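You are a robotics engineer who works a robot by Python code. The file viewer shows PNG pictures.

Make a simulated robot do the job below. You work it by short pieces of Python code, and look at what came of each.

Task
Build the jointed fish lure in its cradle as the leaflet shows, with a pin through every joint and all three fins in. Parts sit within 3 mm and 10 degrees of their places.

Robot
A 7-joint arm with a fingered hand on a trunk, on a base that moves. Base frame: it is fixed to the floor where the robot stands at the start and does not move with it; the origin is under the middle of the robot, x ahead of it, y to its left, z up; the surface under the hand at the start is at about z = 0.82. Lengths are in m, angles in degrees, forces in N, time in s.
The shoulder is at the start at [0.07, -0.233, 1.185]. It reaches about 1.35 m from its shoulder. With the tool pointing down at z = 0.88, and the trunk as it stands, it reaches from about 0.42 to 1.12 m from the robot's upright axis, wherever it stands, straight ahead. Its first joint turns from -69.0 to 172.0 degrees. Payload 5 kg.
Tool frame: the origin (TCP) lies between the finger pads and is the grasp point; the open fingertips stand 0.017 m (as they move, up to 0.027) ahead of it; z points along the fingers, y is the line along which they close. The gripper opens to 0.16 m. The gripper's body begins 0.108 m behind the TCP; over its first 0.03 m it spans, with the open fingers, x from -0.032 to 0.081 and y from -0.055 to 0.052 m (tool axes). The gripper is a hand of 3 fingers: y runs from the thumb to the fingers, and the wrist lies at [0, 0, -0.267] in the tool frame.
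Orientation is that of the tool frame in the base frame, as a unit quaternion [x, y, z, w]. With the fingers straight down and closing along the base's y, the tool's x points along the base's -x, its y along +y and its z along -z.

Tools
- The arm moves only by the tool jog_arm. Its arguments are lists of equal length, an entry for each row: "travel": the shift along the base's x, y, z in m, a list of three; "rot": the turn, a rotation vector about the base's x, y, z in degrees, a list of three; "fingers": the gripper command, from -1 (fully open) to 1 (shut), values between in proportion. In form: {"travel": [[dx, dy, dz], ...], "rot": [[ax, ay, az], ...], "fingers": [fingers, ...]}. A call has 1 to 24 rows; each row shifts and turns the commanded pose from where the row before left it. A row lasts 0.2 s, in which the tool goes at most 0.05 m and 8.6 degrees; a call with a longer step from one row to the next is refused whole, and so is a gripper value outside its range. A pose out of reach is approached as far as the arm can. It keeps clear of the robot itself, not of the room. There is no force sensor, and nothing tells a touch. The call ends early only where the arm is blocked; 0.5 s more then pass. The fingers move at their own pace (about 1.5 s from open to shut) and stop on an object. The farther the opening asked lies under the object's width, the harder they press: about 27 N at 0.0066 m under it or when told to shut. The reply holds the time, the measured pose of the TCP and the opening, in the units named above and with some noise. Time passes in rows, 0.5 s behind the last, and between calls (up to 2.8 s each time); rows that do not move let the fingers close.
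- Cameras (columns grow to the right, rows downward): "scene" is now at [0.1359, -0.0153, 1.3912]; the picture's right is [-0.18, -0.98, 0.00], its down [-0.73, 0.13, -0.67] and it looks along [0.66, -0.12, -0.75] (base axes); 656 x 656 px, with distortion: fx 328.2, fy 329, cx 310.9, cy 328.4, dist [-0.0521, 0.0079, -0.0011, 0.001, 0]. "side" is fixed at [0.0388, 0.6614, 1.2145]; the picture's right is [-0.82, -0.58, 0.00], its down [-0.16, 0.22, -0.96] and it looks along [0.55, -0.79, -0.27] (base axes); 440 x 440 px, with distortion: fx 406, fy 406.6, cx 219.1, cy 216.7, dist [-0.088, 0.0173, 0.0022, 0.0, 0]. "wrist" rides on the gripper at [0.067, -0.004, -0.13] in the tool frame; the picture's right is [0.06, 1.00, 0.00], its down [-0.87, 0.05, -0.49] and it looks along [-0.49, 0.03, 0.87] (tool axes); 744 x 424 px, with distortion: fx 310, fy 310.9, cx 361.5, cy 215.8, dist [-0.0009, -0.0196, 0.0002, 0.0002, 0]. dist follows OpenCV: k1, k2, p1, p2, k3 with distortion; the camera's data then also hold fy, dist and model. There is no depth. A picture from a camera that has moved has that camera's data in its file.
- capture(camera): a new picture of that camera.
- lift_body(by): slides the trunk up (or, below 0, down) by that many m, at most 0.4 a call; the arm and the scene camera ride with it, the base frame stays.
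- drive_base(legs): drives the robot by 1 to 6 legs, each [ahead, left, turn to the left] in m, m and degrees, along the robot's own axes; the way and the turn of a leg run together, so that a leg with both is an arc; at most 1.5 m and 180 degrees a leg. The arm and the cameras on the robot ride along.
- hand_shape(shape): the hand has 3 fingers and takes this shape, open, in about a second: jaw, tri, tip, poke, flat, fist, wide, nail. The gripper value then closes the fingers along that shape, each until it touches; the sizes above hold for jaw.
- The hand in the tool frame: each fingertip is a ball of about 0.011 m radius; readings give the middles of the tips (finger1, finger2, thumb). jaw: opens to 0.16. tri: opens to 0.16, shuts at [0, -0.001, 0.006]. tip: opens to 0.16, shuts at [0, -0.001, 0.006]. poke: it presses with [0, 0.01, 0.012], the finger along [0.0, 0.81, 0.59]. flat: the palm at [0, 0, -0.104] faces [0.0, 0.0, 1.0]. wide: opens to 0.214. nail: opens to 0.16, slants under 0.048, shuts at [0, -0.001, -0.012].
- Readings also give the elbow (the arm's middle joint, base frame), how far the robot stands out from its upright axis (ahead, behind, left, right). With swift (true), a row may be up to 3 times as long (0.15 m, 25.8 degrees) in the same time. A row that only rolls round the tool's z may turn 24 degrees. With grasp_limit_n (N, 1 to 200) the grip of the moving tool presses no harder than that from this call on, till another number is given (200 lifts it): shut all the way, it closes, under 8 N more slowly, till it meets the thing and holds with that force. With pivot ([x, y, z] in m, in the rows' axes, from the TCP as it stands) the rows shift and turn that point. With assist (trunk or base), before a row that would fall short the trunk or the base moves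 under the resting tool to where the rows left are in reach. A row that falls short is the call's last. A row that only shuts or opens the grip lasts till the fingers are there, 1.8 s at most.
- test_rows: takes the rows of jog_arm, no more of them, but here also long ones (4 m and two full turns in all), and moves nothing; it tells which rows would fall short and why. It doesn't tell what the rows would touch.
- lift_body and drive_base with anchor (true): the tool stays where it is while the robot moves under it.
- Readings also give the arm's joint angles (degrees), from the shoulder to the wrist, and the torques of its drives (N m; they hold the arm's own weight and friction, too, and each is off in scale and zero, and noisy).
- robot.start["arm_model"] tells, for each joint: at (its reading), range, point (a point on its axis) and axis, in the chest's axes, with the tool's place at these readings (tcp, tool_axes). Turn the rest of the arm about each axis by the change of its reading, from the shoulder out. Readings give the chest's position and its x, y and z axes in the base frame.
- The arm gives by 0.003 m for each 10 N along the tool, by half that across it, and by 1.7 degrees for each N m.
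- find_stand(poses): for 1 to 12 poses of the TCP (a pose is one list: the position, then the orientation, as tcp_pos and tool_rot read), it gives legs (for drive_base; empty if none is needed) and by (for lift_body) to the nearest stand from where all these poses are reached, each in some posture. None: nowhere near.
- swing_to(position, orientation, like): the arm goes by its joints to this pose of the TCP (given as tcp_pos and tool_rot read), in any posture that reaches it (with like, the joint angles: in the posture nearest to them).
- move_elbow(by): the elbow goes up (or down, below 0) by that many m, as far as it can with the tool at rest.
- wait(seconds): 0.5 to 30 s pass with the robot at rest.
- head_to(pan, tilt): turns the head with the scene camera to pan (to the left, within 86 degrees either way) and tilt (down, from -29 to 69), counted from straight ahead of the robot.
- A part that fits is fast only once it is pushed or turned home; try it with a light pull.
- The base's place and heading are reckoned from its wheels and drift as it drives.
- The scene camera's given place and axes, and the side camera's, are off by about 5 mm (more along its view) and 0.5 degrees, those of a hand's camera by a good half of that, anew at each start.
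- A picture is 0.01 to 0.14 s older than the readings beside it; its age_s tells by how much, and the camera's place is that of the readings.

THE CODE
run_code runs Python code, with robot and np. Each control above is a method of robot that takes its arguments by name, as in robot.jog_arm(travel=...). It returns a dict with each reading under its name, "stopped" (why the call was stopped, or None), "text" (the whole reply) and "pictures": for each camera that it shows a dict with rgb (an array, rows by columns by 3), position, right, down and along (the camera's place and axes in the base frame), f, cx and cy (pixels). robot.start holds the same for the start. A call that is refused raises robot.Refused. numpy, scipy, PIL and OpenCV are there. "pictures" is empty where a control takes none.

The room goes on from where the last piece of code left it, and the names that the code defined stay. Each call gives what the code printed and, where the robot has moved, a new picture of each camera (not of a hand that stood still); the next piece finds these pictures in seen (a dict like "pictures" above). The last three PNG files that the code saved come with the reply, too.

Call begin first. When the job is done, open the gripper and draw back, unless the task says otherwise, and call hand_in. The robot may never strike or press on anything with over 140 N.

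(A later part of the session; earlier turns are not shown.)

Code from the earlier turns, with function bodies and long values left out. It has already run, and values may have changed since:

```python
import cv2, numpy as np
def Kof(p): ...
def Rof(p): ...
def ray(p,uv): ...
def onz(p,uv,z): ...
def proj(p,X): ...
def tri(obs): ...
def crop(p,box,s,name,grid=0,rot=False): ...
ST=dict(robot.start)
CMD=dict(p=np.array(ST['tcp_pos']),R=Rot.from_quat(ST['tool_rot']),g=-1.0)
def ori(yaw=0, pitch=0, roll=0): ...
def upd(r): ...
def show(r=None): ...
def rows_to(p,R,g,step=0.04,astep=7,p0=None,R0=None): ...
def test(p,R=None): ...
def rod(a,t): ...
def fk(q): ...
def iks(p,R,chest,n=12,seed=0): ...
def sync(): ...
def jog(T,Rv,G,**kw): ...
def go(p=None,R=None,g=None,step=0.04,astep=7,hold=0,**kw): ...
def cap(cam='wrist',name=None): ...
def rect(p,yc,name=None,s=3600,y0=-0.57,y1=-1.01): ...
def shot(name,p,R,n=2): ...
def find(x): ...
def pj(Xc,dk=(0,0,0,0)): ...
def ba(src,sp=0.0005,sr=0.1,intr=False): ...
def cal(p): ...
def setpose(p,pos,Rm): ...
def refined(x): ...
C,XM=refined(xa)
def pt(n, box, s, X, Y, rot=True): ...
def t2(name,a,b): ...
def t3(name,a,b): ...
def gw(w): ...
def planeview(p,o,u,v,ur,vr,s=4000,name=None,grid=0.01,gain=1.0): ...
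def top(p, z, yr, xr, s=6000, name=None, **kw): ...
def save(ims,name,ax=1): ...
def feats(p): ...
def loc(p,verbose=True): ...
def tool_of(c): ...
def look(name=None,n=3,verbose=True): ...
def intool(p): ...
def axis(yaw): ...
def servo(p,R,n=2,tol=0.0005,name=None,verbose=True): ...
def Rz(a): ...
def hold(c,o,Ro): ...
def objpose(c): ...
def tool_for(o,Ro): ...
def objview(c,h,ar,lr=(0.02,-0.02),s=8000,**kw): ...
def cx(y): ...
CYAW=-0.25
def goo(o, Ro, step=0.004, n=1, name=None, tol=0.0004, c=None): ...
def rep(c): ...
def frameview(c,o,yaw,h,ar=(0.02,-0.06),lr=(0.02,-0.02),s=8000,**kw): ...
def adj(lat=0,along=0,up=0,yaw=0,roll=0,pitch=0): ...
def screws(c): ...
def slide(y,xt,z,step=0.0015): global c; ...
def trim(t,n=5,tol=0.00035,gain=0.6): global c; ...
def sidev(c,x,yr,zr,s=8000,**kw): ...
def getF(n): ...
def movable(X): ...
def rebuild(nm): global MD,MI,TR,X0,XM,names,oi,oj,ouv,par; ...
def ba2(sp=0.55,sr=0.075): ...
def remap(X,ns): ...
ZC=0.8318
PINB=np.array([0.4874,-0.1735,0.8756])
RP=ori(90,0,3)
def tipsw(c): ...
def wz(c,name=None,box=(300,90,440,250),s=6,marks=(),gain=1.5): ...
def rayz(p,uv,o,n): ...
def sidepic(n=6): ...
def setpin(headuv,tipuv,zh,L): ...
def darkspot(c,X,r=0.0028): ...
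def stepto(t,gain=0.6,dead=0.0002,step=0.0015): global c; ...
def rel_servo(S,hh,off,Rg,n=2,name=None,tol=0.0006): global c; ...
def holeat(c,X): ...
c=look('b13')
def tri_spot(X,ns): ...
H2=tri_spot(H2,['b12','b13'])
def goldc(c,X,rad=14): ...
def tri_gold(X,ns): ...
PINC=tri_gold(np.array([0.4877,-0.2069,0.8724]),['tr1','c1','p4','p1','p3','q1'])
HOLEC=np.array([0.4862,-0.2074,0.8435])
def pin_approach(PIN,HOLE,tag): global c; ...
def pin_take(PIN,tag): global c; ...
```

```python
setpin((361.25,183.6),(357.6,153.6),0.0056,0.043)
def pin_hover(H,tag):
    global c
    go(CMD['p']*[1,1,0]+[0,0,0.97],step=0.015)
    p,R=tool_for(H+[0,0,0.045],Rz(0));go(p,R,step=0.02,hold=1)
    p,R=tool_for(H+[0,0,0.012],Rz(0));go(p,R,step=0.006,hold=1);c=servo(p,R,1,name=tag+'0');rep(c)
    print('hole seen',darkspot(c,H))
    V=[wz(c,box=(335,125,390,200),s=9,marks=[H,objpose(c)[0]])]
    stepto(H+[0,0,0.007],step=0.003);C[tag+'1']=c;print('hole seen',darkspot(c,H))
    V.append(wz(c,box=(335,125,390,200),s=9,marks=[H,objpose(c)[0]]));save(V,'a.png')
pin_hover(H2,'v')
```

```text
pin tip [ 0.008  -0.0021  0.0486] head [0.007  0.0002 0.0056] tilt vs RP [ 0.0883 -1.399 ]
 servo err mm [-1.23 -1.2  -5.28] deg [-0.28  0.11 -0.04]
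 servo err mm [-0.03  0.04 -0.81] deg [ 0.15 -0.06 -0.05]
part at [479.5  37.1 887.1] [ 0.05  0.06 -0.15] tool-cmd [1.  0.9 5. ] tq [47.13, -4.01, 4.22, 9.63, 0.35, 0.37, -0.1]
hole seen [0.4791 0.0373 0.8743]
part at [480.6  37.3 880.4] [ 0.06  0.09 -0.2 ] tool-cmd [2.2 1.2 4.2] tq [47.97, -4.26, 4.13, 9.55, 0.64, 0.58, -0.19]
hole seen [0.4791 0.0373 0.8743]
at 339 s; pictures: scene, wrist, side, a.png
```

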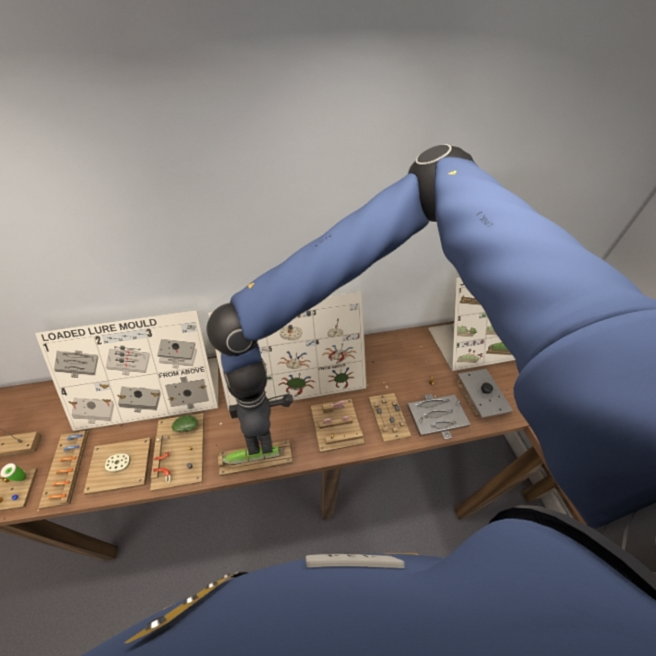

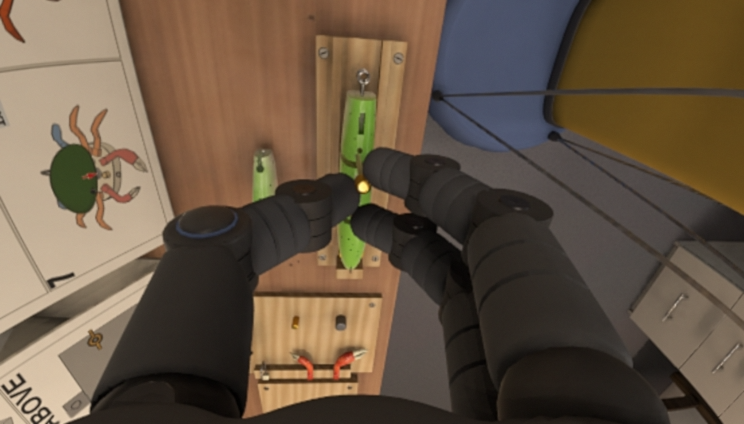

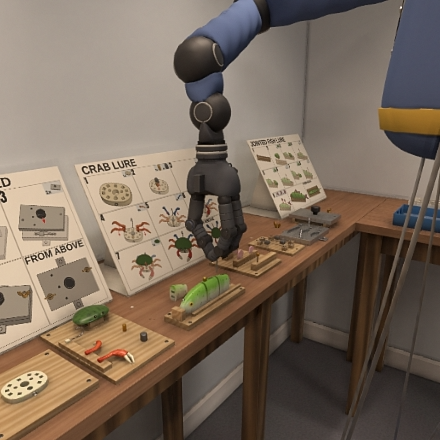

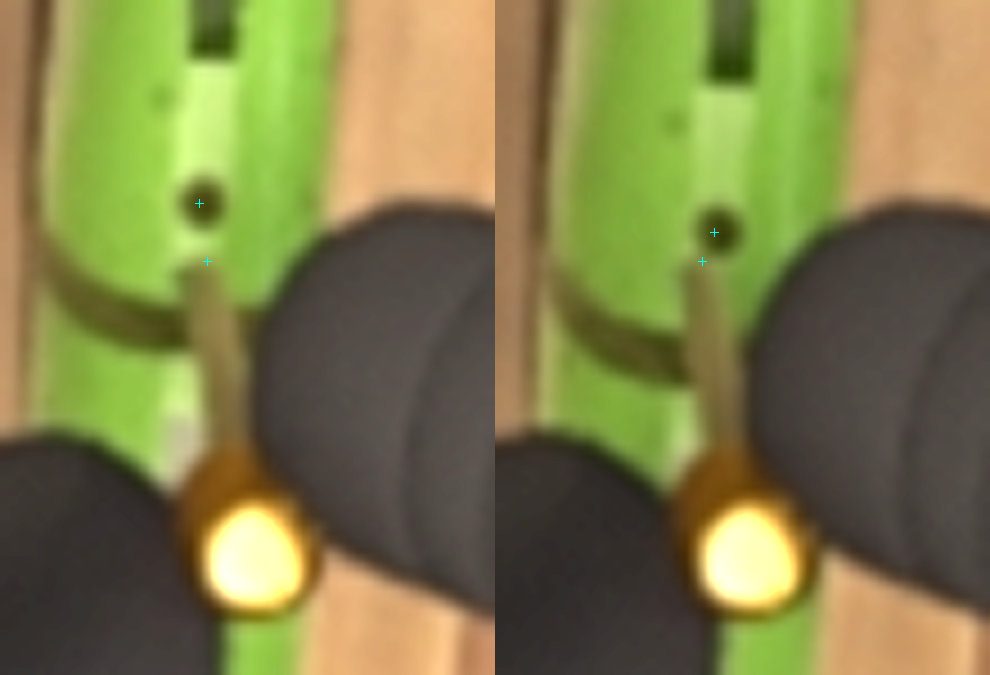

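```python
def pin_start(T,H):
    V=[]
    for h in (0.004,0.002,0.0012):
        stepto(T+[0,0,h],gain=0.5)
    for k in range(8):
        e=objpose(c)[0]-T
        if np.abs(e[:2]).max()<0.00035: break
        stepto(T+[0,0,0.0012],gain=0.5)
    V.append(wz(c,box=(340,135,380,195),s=7,marks=[H]))
    for h in (-0.0005,-0.0022,-0.0045):
        stepto(T+[0,0,h],gain=0.4);V.append(wz(c,box=(340,135,380,195),s=7,marks=[H]))
    save(V,'a.png');print(ST['fingertips'])
T2=np.array([0.4791,0.0371,0.8743])
pin_start(T2,H2)
```

```text
part at [479.6  36.8 879.7] [ 0.02  0.05 -0.19] tool-cmd [1.9 0.7 5.6] tq [47.26, -3.96, 4.3, 9.8, 0.37, 0.59, 0.16]
part at [479.1  36.4 876.3] [ 0.08  0.04 -0.14] tool-cmd [1.6 0.1 5.6] tq [46.33, -2.69, 5.0, 8.92, 0.51, 0.62, 0.01]
part at [478.4  36.9 874.9] [ 0.05  0.03 -0.16] tool-cmd [0.9 0.3 5. ] tq [47.61, -4.37, 5.7, 9.39, 0.59, 0.75, 0.02]
part at [479.7  37.1 874.8] [ 0.03 -0.01 -0.18] tool-cmd [1.8 0.5 4.3] tq [47.48, -3.19, 4.74, 9.37, 0.59, 0.62, -0.02]
part at [479.   37.5 875.9] [ 0.03  0.02 -0.16] tool-cmd [1.5 0.8 4.7] tq [47.93, -4.56, 4.07, 11.12, 0.47, 0.64, 0.04]
part at [479.   37.5 875.8] [ 0.04  0.02 -0.17] tool-cmd [1.5 1.  5. ] tq [46.87, -4.35, 5.3, 9.69, 0.43, 0.62, -0.02]
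part at [479.2  36.6 875.7] [ 0.06  0.03 -0.14] tool-cmd [1.6 0.4 5.3] tq [46.88, -5.02, 5.29, 10.27, 0.4, 0.54, 0.01]
part at [479.2  36.7 875.7] [ 0.06  0.02 -0.13] tool-cmd [1.6 0.2 5.4] tq [47.25, -3.67, 4.17, 9.65, 0.43, 0.67, -0.16]
part at [479.5  37.8 874.8] [ 0.09  0.05 -0.14] tool-cmd [2.  1.1 4.7] tq [47.07, -3.51, 5.15, 9.33, 0.39, 0.74, 0.03]
part at [478.5  37.3 875.9] [ 0.02  0.02 -0.17] tool-cmd [1.1 1.  5.1] tq [47.08, -4.61, 4.87, 9.78, 0.37, 0.76, -0.18]
part at [478.6  37.4 875.7] [ 0.05  0.01 -0.16] tool-cmd [0.9 1.1 5.3] tq [47.36, -4.12, 5.77, 9.31, 0.41, 0.48, -0.14]
part at [478.8  36.5 873.6] [ 0.06  0.03 -0.14] tool-cmd [0.9 0.3 5.2] tq [46.92, -3.49, 4.96, 10.1, 0.54, 0.69, 0.08]
part at [479.3  37.1 872.1] [ 0.07  0.04 -0.14] tool-cmd [1.4 0.7 5.2] tq [47.45, -4.61, 5.08, 9.09, 0.45, 0.58, -0.07]
part at [479.5  36.5 868.4] [ 0.05  0.06 -0.16] tool-cmd [1.6 0.1 3.8] tq [47.37, -4.7, 5.48, 8.76, 0.47, 0.64, -0.05]
[[0.0144, 0.0113, 0.005], [-0.014, 0.0056, 0.0062], [0.0002, -0.0111, 0.0044]]
at 347 s; pictures: scene, wrist, side, a.png
```

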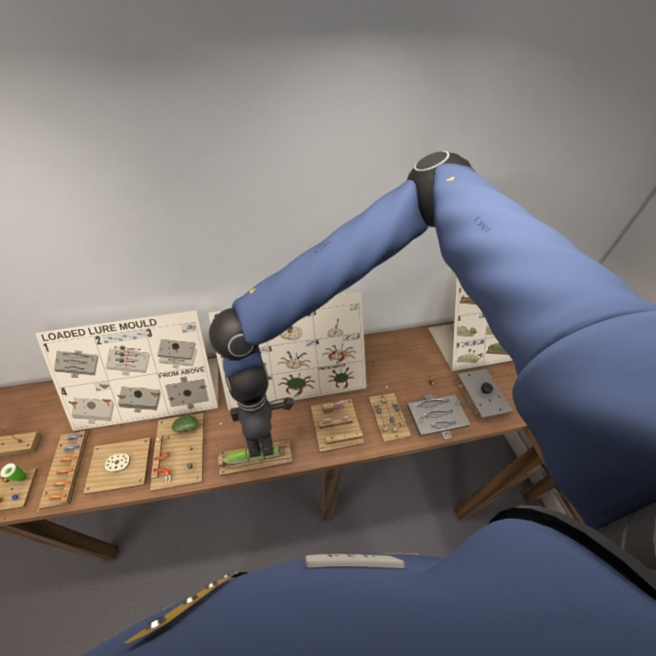

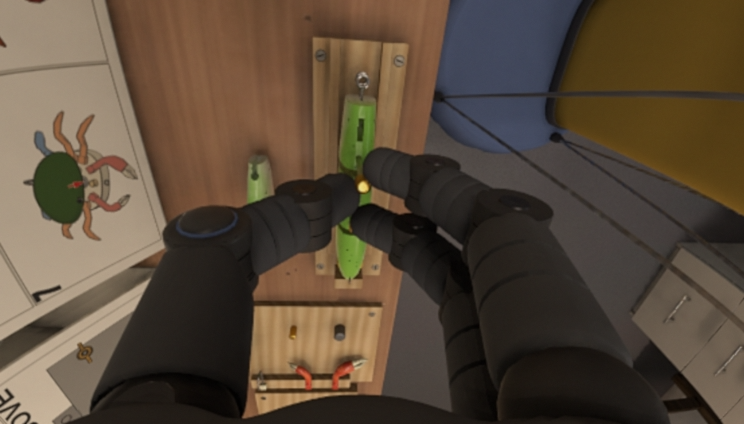

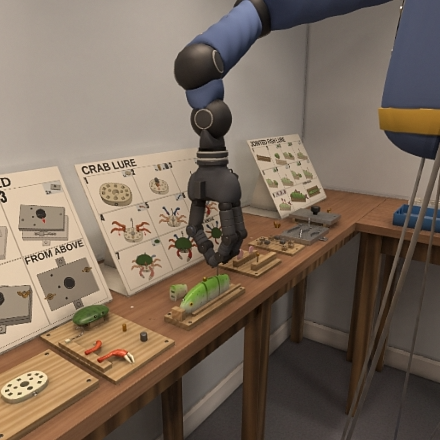

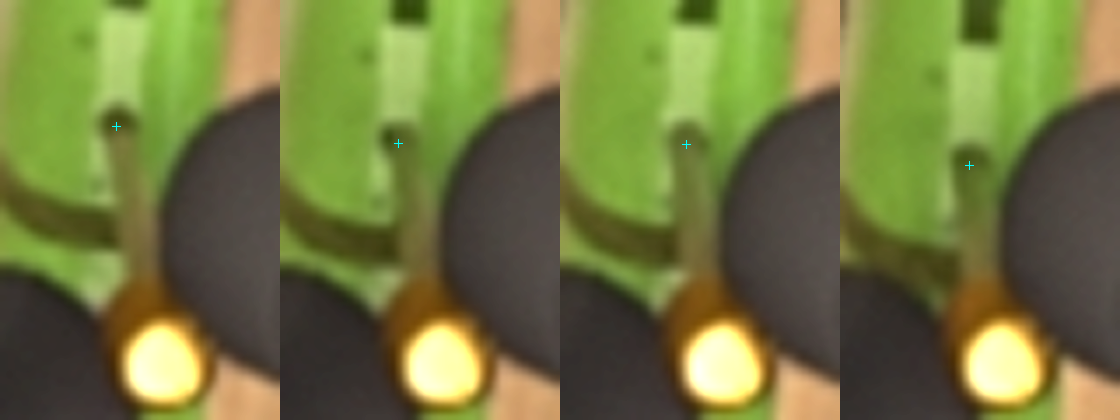

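```python
T2=np.array([0.4792,0.0372,0.8743]);V=[]
for h in (-0.010,-0.014,-0.018,-0.021,-0.024):
    stepto(T2+[0,0,h],gain=0.5);V.append(wz(c,box=(335,135,385,200),s=5,marks=[H2]))
go(g=gw(0.010),hold=1);go(g=gw(0.03),hold=1);c=look('v2');V.append(wz(c,box=(335,135,385,200),s=5,marks=[H2]))
save(V,'a.png')
go(CMD['p']+[0,0,0.045],step=0.01);go(g=gw(0.06));go((0.50,0.0,0.935),ori(70,15),step=0.02,hold=1);c=look('v3')
tri_gold(H2+[0,0,0.0045],['v2','v3']);
```

```text
part at [478.9  37.3 865.1] [ 0.05  0.07 -0.16] tool-cmd [1.2 0.6 4.7] tq [48.27, -3.93, 4.95, 9.35, 0.4, 0.65, 0.01]
part at [479.7  37.3 860.3] [ 0.03  0.04 -0.18] tool-cmd [1.8 0.6 4.7] tq [47.04, -4.29, 5.33, 8.9, 0.48, 0.46, -0.03]
part at [478.7  36.9 855.6] [ 0.01  0.04 -0.2 ] tool-cmd [1.1 0.2 4. ] tq [47.71, -4.25, 4.06, 9.23, 0.48, 0.44, -0.12]
part at [478.9  37.3 853.1] [ 0.01  0.02 -0.2 ] tool-cmd [1.1 0.5 3.8] tq [48.08, -3.88, 5.05, 10.23, 0.51, 0.41, -0.05]
part at [479.6  37.6 851.7] [ 0.09  0.07 -0.15] tool-cmd [1.6 0.8 5.2] tq [46.6, -4.42, 5.93, 10.16, 0.52, 0.54, -0.17]
loc n 176 inl 130 sd [0.16 0.11 0.13] tool [0.4801 0.0446 0.9005] ypr [90.07  1.24  3.14] -cmd mm [1.6 0.8 5.2]
loc n 172 inl 104 sd [0.18 0.11 0.16] tool [0.5001 0.0004 0.9393] ypr [69.9  15.06 -0.27] -cmd mm [0.1 0.4 4.3]
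gold [0.4794 0.0405 0.8766] [1.0, 0.8]
at 358 s; pictures: scene, wrist, side, a.png
```

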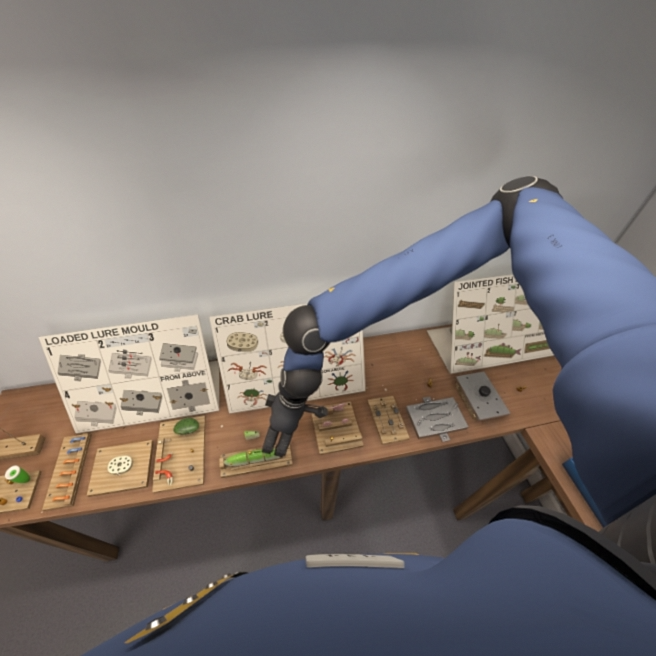

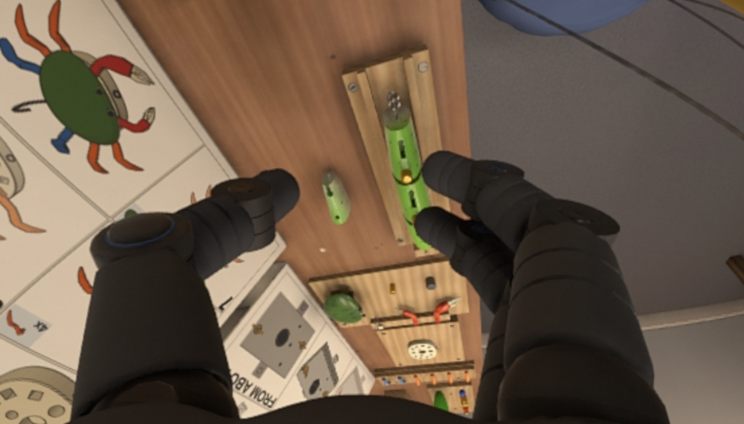

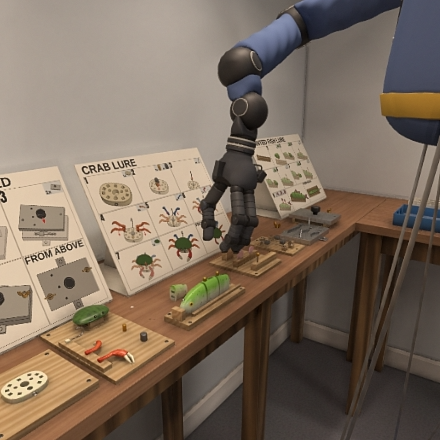

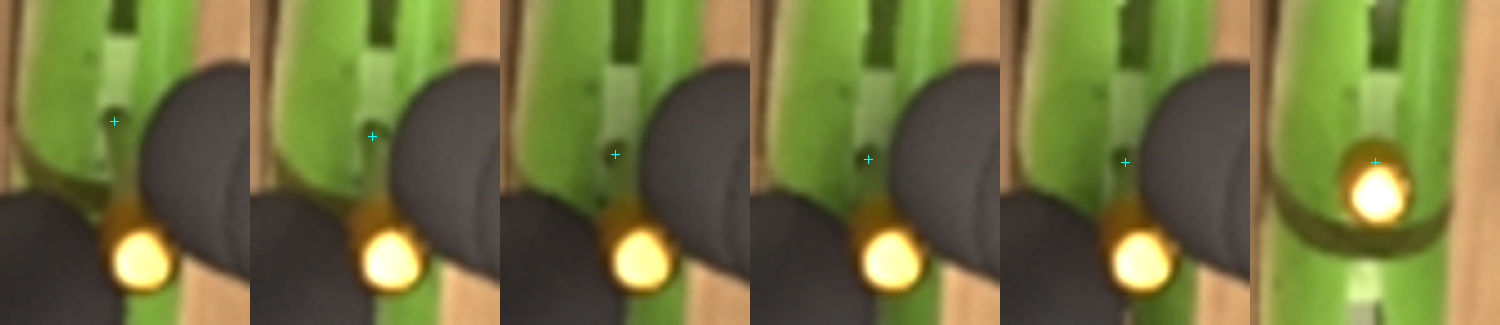

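```python
S4=dict(o=np.array([0.5512,0.0875,0.8197]),yaw=-3.0)
Rg=ori(90+S4['yaw'],0,2)
off=-axis(S4['yaw'])*0.011+[0,0,0.0245]+Rg.apply([0,0.0,0]);pg=S4['o']+off
go(pg+[0,0,0.09],Rg,g=gw(0.04),step=0.02);go(g=gw(0.032),hold=2);print(ST['grip_width'],ST['fingertips'])
c=look('w0')
go(pg+[0,0,0.04],step=0.02,hold=1);c=servo(pg+[0,0,0.04],Rg,1,name='w1')
h=tri_spot(S4['o']+[0,0,0.0315],['w0','w1','d3','d4','r3'])
save([np.hstack([frameview(C[n],S4['o'],S4['yaw'],hh,ar=(0.02,-0.045),s=9000) for hh in (0.0315,0.0255)]) for n in ('w0','w1')]+[np.hstack([sidev(C[n],0.5505,(0.11,0.045),(0.815,0.865),9000)[:,:585] for n in ('d4','r3')])],'a.png',0)
```

```text
0.0334 [[0.0148, 0.0269, 0.0061], [-0.0155, 0.0277, 0.006], [0.0003, -0.0276, 0.0043]]
loc n 278 inl 191 sd [0.16 0.09 0.09] tool [0.5534 0.0782 0.9392] ypr [86.95  0.13  1.72] -cmd mm [2.8 1.7 5. ]
 servo err mm [-3.05 -0.21 -3.59] deg [-0.06  0.22  0.03]
 servo err mm [ 0.12  0.21 -0.75] deg [-0.1   0.4   0.07]
spot [0.5508 0.0877 0.8517] [0.2, 0.3, 0.1, 0.2, 0.0]
at 363 s; pictures: scene, wrist, side, a.png
```

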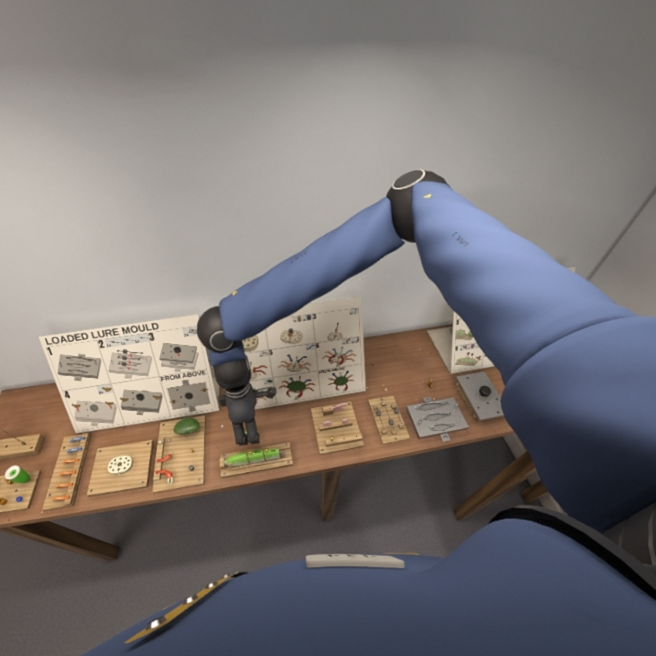

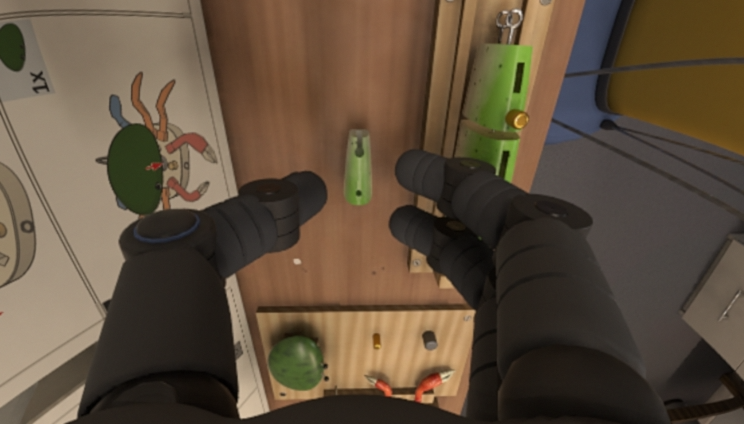

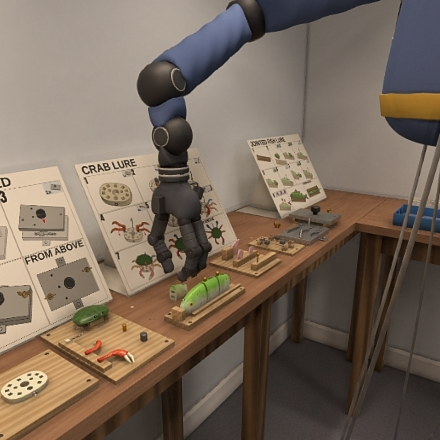

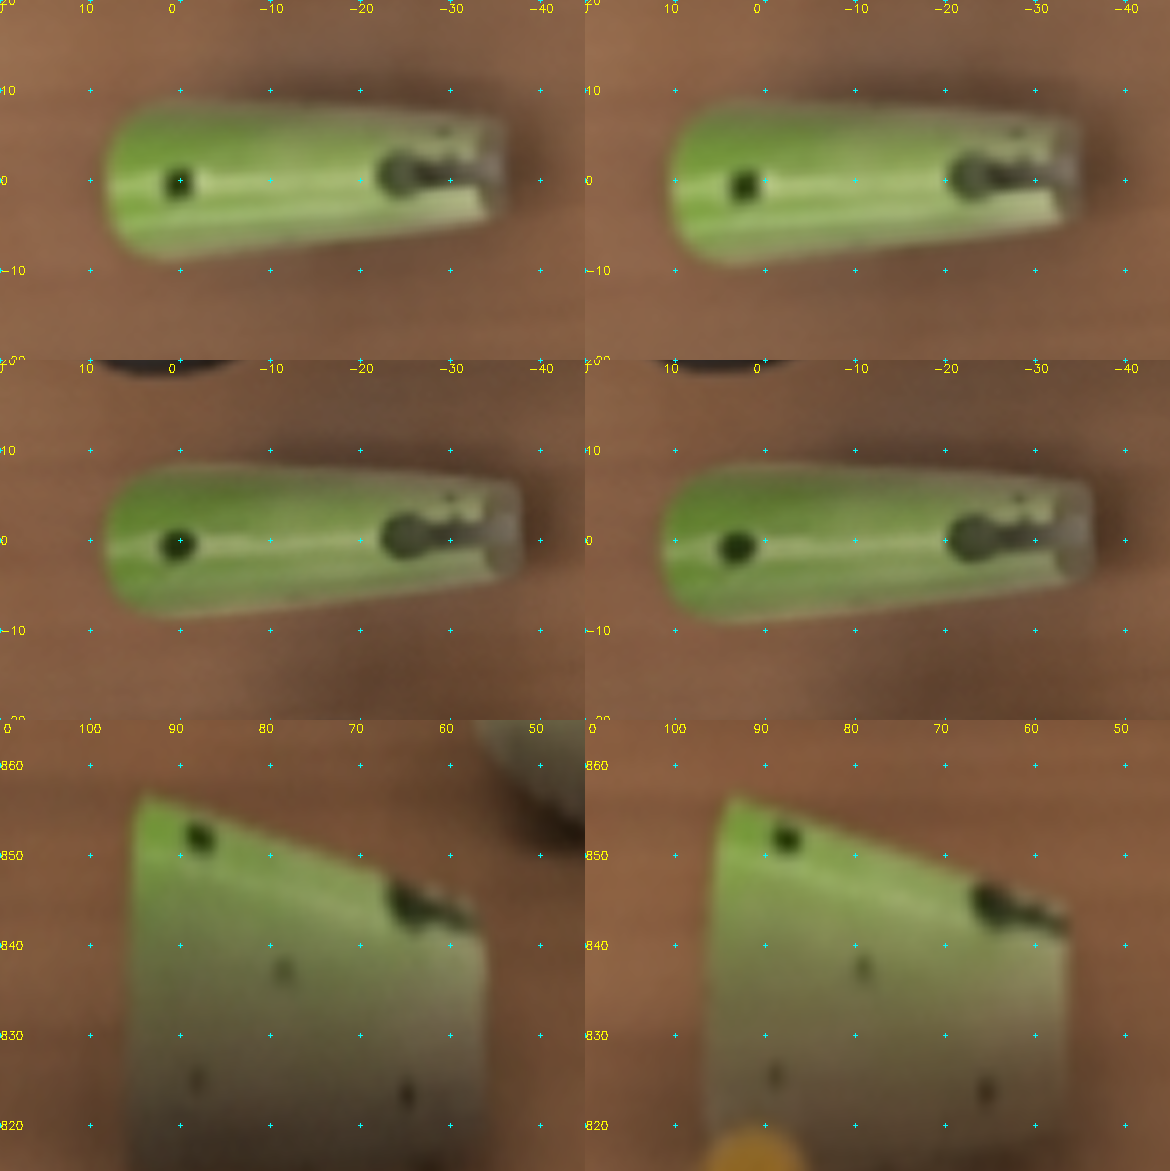

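```python
S4=dict(o=np.array([0.5508,0.0877,0.8197]),yaw=-0.9)
Rg=ori(90+S4['yaw'],0,3.5)
off=-axis(S4['yaw'])*0.011+[0,0,0.0235]+Rg.apply([0,0.0002,0]);pg=S4['o']+off
go(CMD['p'],Rg);go(g=gw(0.026),hold=2);print(ST['grip_width'],ST['fingertips'])
c=servo(pg+[0,0,0.035],Rg,2)
go(CMD['p']+[0,0,-0.022],step=0.006,hold=1);c=servo(pg+[0,0,0.013],Rg,1,name='w2');s1=sidepic(3)
go(CMD['p']+[0,0,-0.013],step=0.004,hold=1);c=servo(pg,Rg,2,name='w3');s2=sidepic(3)
print((tipsw(c)-S4['o'])*1000)
save([crop(s,(140,210,250,330),6,None) for s in (s1,s2)],'a.png')
```

```text
0.0259 [[0.0148, 0.0225, 0.0058], [-0.0151, 0.0212, 0.0053], [-0.0001, -0.0233, 0.0033]]
 servo err mm [-0.36  0.8  -7.5 ] deg [0.14 0.22 0.16]
 servo err mm [-0.28  0.09 -0.74] deg [0.12 0.22 0.12]
 servo err mm [0.03 0.08 0.45] deg [-0.34 -0.15 -0.29]
 servo err mm [ 1.7  -0.43 -0.02] deg [-0.27 -0.15 -0.24]
 servo err mm [-0.37 -0.55 -0.12] deg [-0.28 -0.1  -0.27]
 servo err mm [-0.84 -0.09  0.57] deg [-0.22 -0.08 -0.18]
 servo err mm [ 0.81 -0.22 -0.46] deg [0.19 0.27 0.25]
 servo err mm [ 0.62  0.19 -0.03] deg [ 0.13 -0.13 -0.07]
[[-25.3343 -25.4488  17.4862]
 [-24.8179   3.8464  17.3147]
 [ 23.6524 -11.4551  17.1647]]
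at 371 s; pictures: scene, wrist, side, a.png
```

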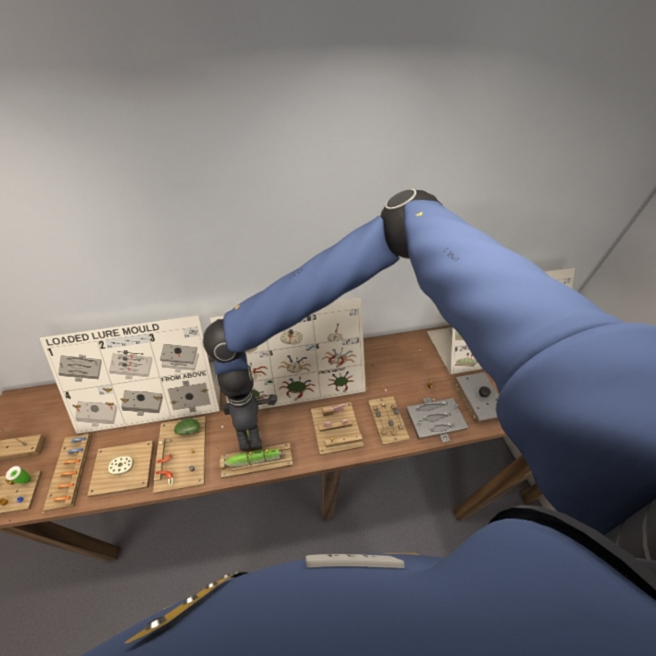

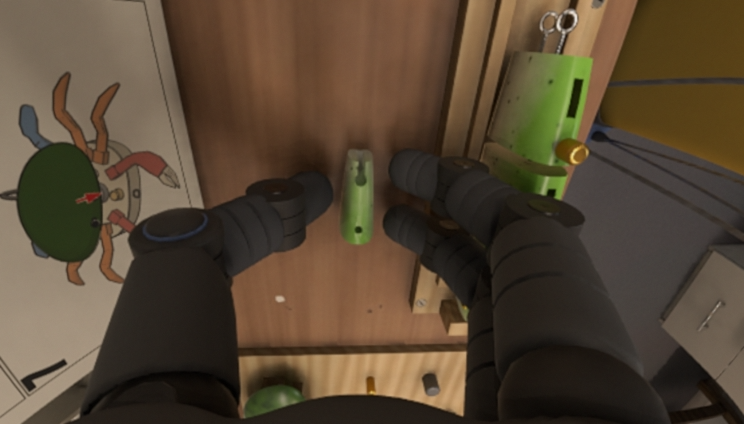

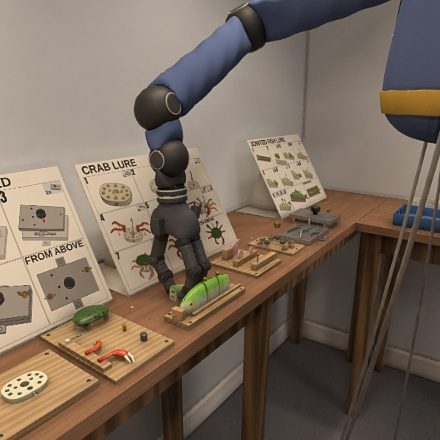

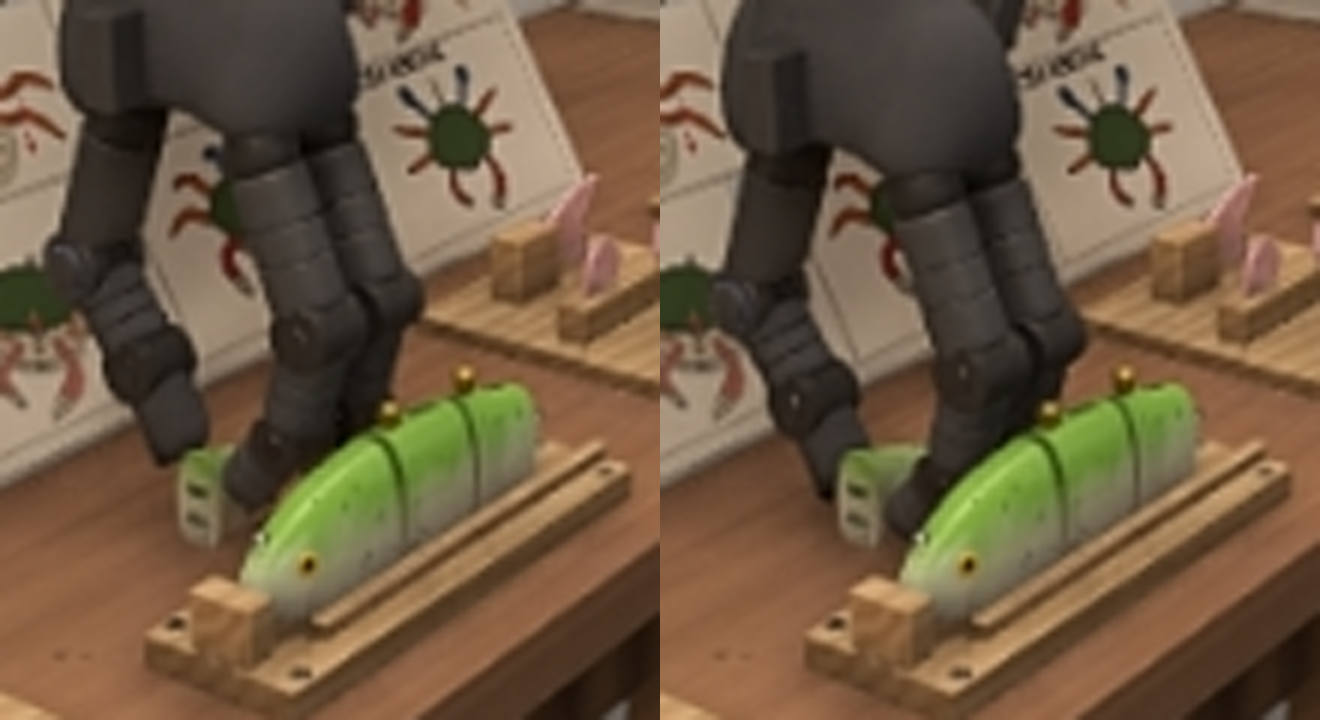

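```python
go(CMD['p']+[0.0006,0,0.001],hold=1);c=look('w4')
go(g=gw(0.021),hold=1,grasp_limit_n=7);print(ST['grip_width'],ST['fingertips'])
go(g=gw(0.005),hold=3,grasp_limit_n=7);print(ST['grip_width'],ST['fingertips'])
c=look('w5');print((tipsw(c)-S4['o'])*1000)
go(CMD['p']+[0.001,0,0.01],step=0.004);go(CMD['p']+[0.003,0,0.07],step=0.015);c=look('w6')
hold(C['w4'],S4['o'],Rz(S4['yaw']))
save([np.hstack([objview(C[n],h,(0.02,-0.045),s=10000) for h in (0.032,0.025)]) for n in ('w4','w5','w6')],'a.png',0)
```

```text
loc n 107 inl 64 sd [0.18 0.14 0.15] tool [0.5506 0.0774 0.8436] ypr [89.16 -0.12  3.6 ] -cmd mm [1.  0.9 2.8]
0.0214 [[0.0151, 0.0209, 0.0076], [-0.0146, 0.021, 0.0068], [-0.0002, -0.0235, 0.0055]]
0.0124 [[0.0149, 0.0165, 0.0052], [-0.0148, 0.0161, 0.0052], [0.0002, -0.0183, 0.0039]]
loc n 106 inl 64 sd [0.18 0.14 0.15] tool [0.5506 0.0774 0.8436] ypr [89.14 -0.11  3.6 ] -cmd mm [1.  0.9 2.8]
[[-17.1853 -24.9472  19.8007]
 [-16.3407   4.7434  19.7166]
 [ 17.8442 -10.7728  18.8862]]
loc n 253 inl 159 sd [0.12 0.08 0.1 ] tool [0.5541 0.0779 0.9236] ypr [89.12 -0.    3.57] -cmd mm [0.5 1.5 2.8]
at 376 s; pictures: scene, wrist, side, a.png
```

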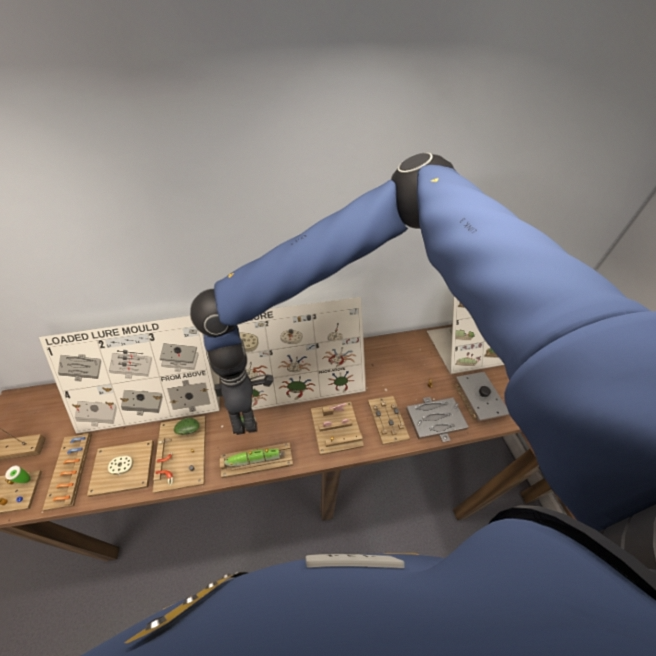

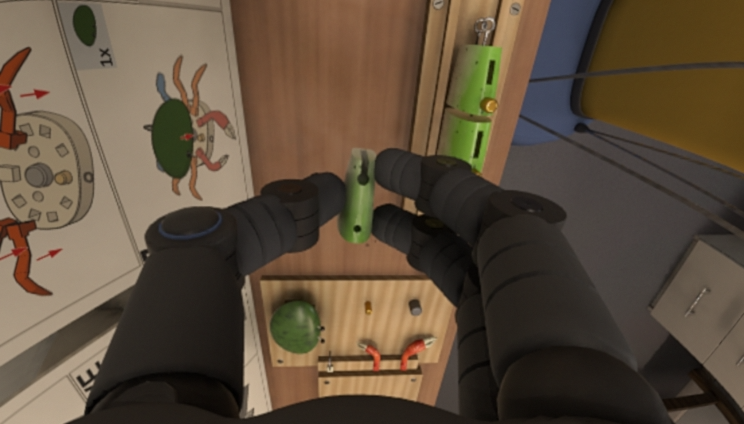

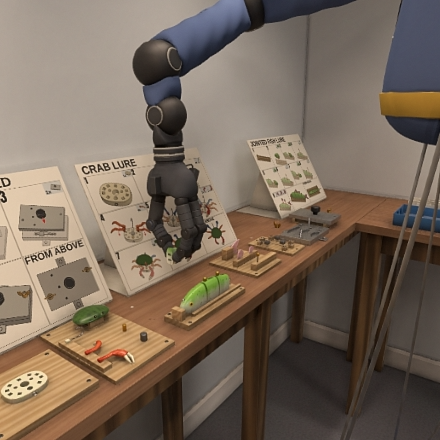

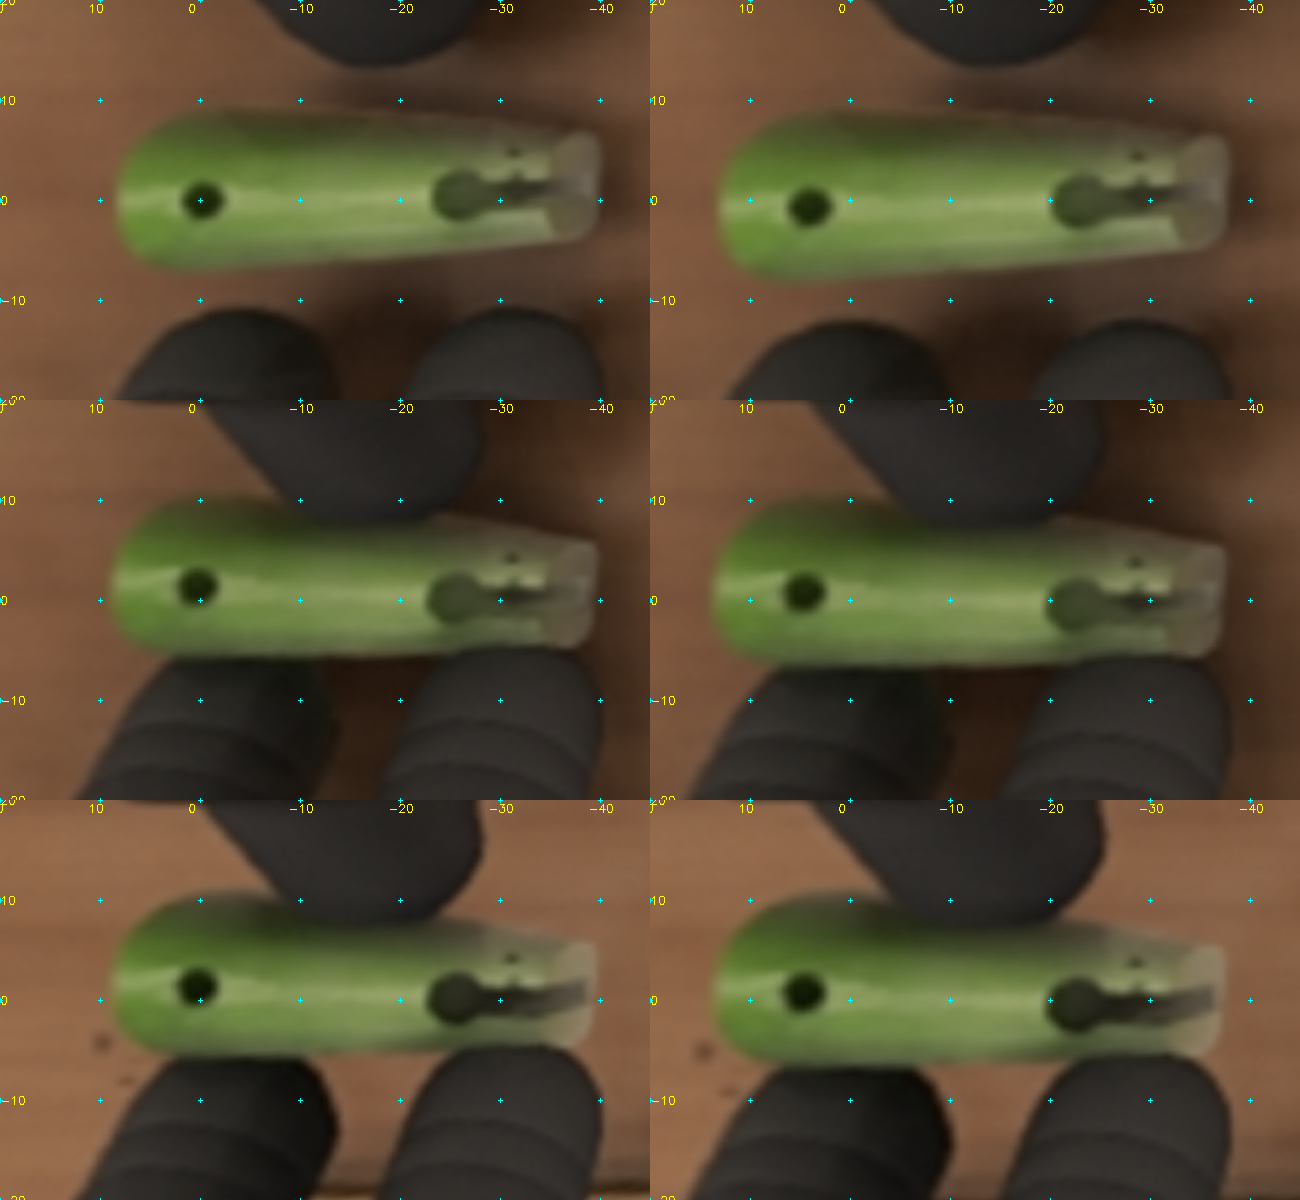

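```python
adj(lat=1.3,along=0.2,yaw=-4.3)
go((0.54,-0.02,0.935),step=0.02)
p,R=tool_for((0.479,-0.024,ZC+0.06),Rz(CYAW));go(p,R,step=0.02,hold=1);c=look('x0')
p,R=tool_for((0.479,-0.022,ZC+0.012),Rz(CYAW));go(p,R,step=0.01,hold=1);c=servo(p,R,1,name='x1');rep(c)
save([np.hstack([top(C[n],0.852,(0.03,-0.03),(0.464,0.494),7000) for n in ('v2','b13','v3')]),np.hstack([top(C[n],0.852,(0.03,-0.03),(0.464,0.494),7000) for n in ('w1','w6','x1')]),np.hstack([objview(c,h,(0.02,-0.05),s=9000)[:,:630] for h in (0.032,0.025)])],'a.png',0)
```

```text
loc n 156 inl 107 sd [0.18 0.14 0.16] tool [ 0.4798 -0.0347  0.9201] ypr [94.08  0.18  3.51] -cmd mm [ 1.3 -0.1  4.4]
 servo err mm [-0.81  1.34 -3.51] deg [-0.15  0.27 -0.02]
 servo err mm [-0.05  0.03 -0.3 ] deg [-0.17  0.26  0.  ]
part at [479.2 -22.  844.1] [-0.26 -0.26  0.17] tool-cmd [ 0.7 -1.1  3.1] tq [46.65, -4.13, 2.98, 10.83, 0.35, 0.51, 0.02]
at 381 s; pictures: scene, wrist, side, a.png
```

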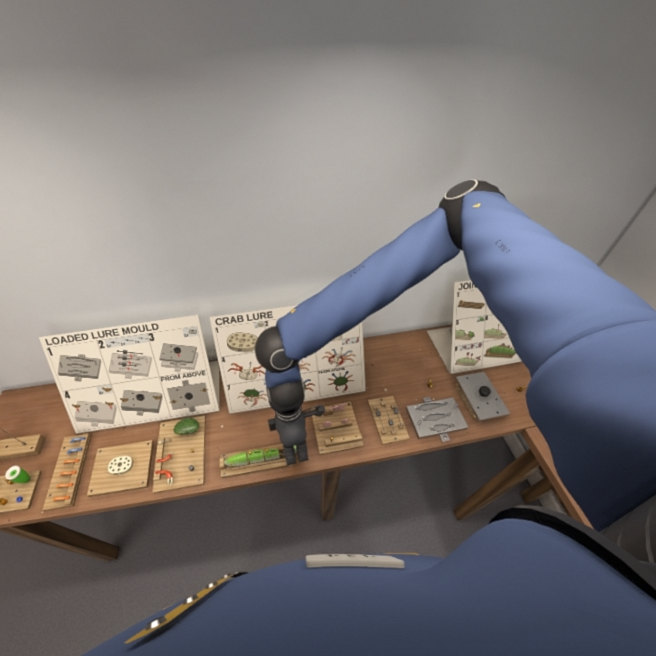

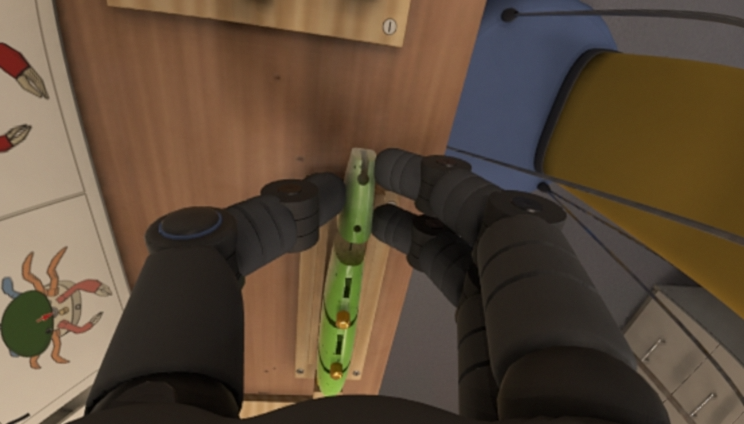

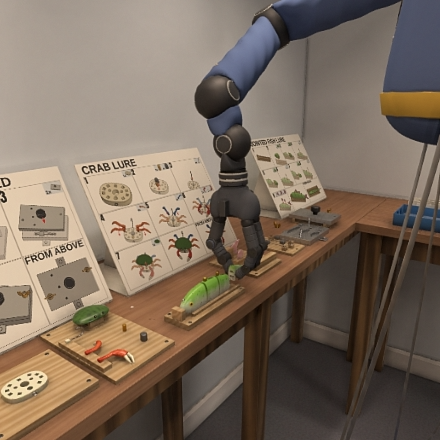

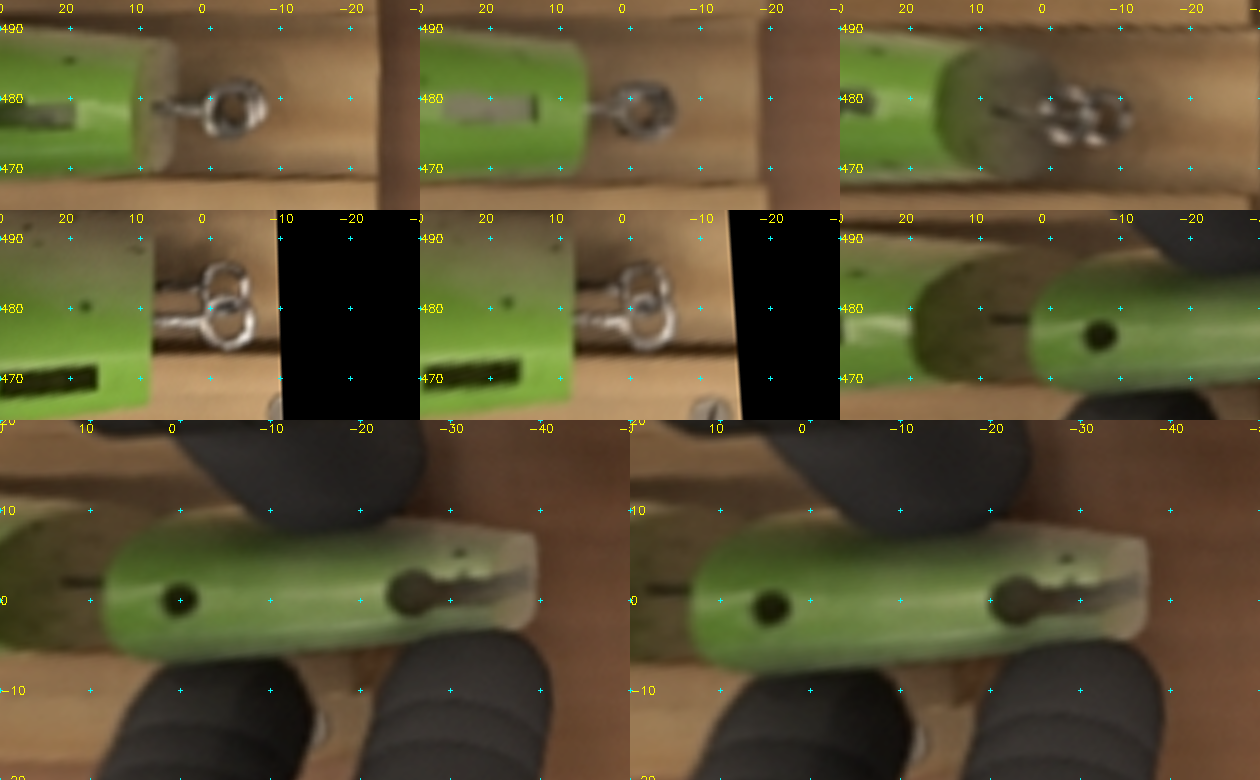

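```python
c=goo((0.4784,-0.018,ZC+0.003),Rz(0),step=0.003,n=1,name='x2')
for i in range(5):
    dz=max(-0.0012,ZC-0.0001-objpose(c)[0][2])
    go(CMD['p']+[0,0,dz],hold=1);c=look('x3',verbose=False);rep(c)
    if objpose(c)[0][2]<ZC+0.0003: break
V=[top(c,0.864,(0.06,-0.06),(0.464,0.494),7500)]
for y in (-0.0145,-0.012,-0.009):
    c=slide(y,0.4783,ZC);V.append(top(c,0.864,(0.06,-0.06),(0.464,0.494),7500))
save(V,'a.png',0)
```

```text
servo err mm [-0.65 -1.57 -0.35] deg [0.27 0.09 0.2 ]
 servo err mm [-0.69  0.46 -0.5 ] deg [ 0.08 -0.42  0.26]
part at [479.  -18.5 835.3] [-0.26  0.42 -0.08]
part at [479.2 -18.  834.1] [-0.26  0.45 -0.11] tool-cmd [2.1 0.2 4. ] tq [47.14, -3.18, 4.54, 11.27, 0.39, 0.62, 0.1]
part at [479.5 -18.3 833.6] [-0.24  0.34 -0.09] tool-cmd [ 2.4 -0.2  4.6] tq [44.18, -3.63, 3.35, 10.3, 0.46, 0.65, 0.0]
part at [479.2 -18.2 833. ] [ 0.05 -0.1   0.02] tool-cmd [ 2.  -0.1  5.2] tq [41.73, -4.04, 3.33, 10.51, 0.67, 1.09, -0.18]
part at [479.9 -18.2 833. ] [-0.04 -0.04  0.06] tool-cmd [ 2.7 -0.1  6.4] tq [42.1, -4.43, 3.57, 10.41, 0.74, 0.82, -0.12]
part at [480.1 -18.2 832.6] [-0.03 -0.2   0.19] tool-cmd [ 2.8 -0.1  7.2] tq [39.28, -2.21, 1.05, 11.07, 0.32, 0.94, -0.07]
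part at [479.5 -15.9 832.8] [-0.16 -0.31 -0.08] tool-cmd [ 3.4 -1.4  7.9] tq [39.58, -6.2, 2.29, 9.31, 1.53, 0.84, -0.11]
part at [478.6 -12.7 832.4] [-0.15 -0.52 -0.08] tool-cmd [ 3.3 -2.2  8. ] tq [37.36, -6.4, 1.65, 11.33, 1.73, 0.99, -0.13]
part at [477.6  -8.9 832.1] [-0.17 -0.45 -0.03] tool-cmd [ 2.5 -2.1  8.2] tq [37.16, -6.73, 2.92, 10.38, 1.66, 0.63, -0.15]
at 388 s; pictures: scene, wrist, side, a.png
```

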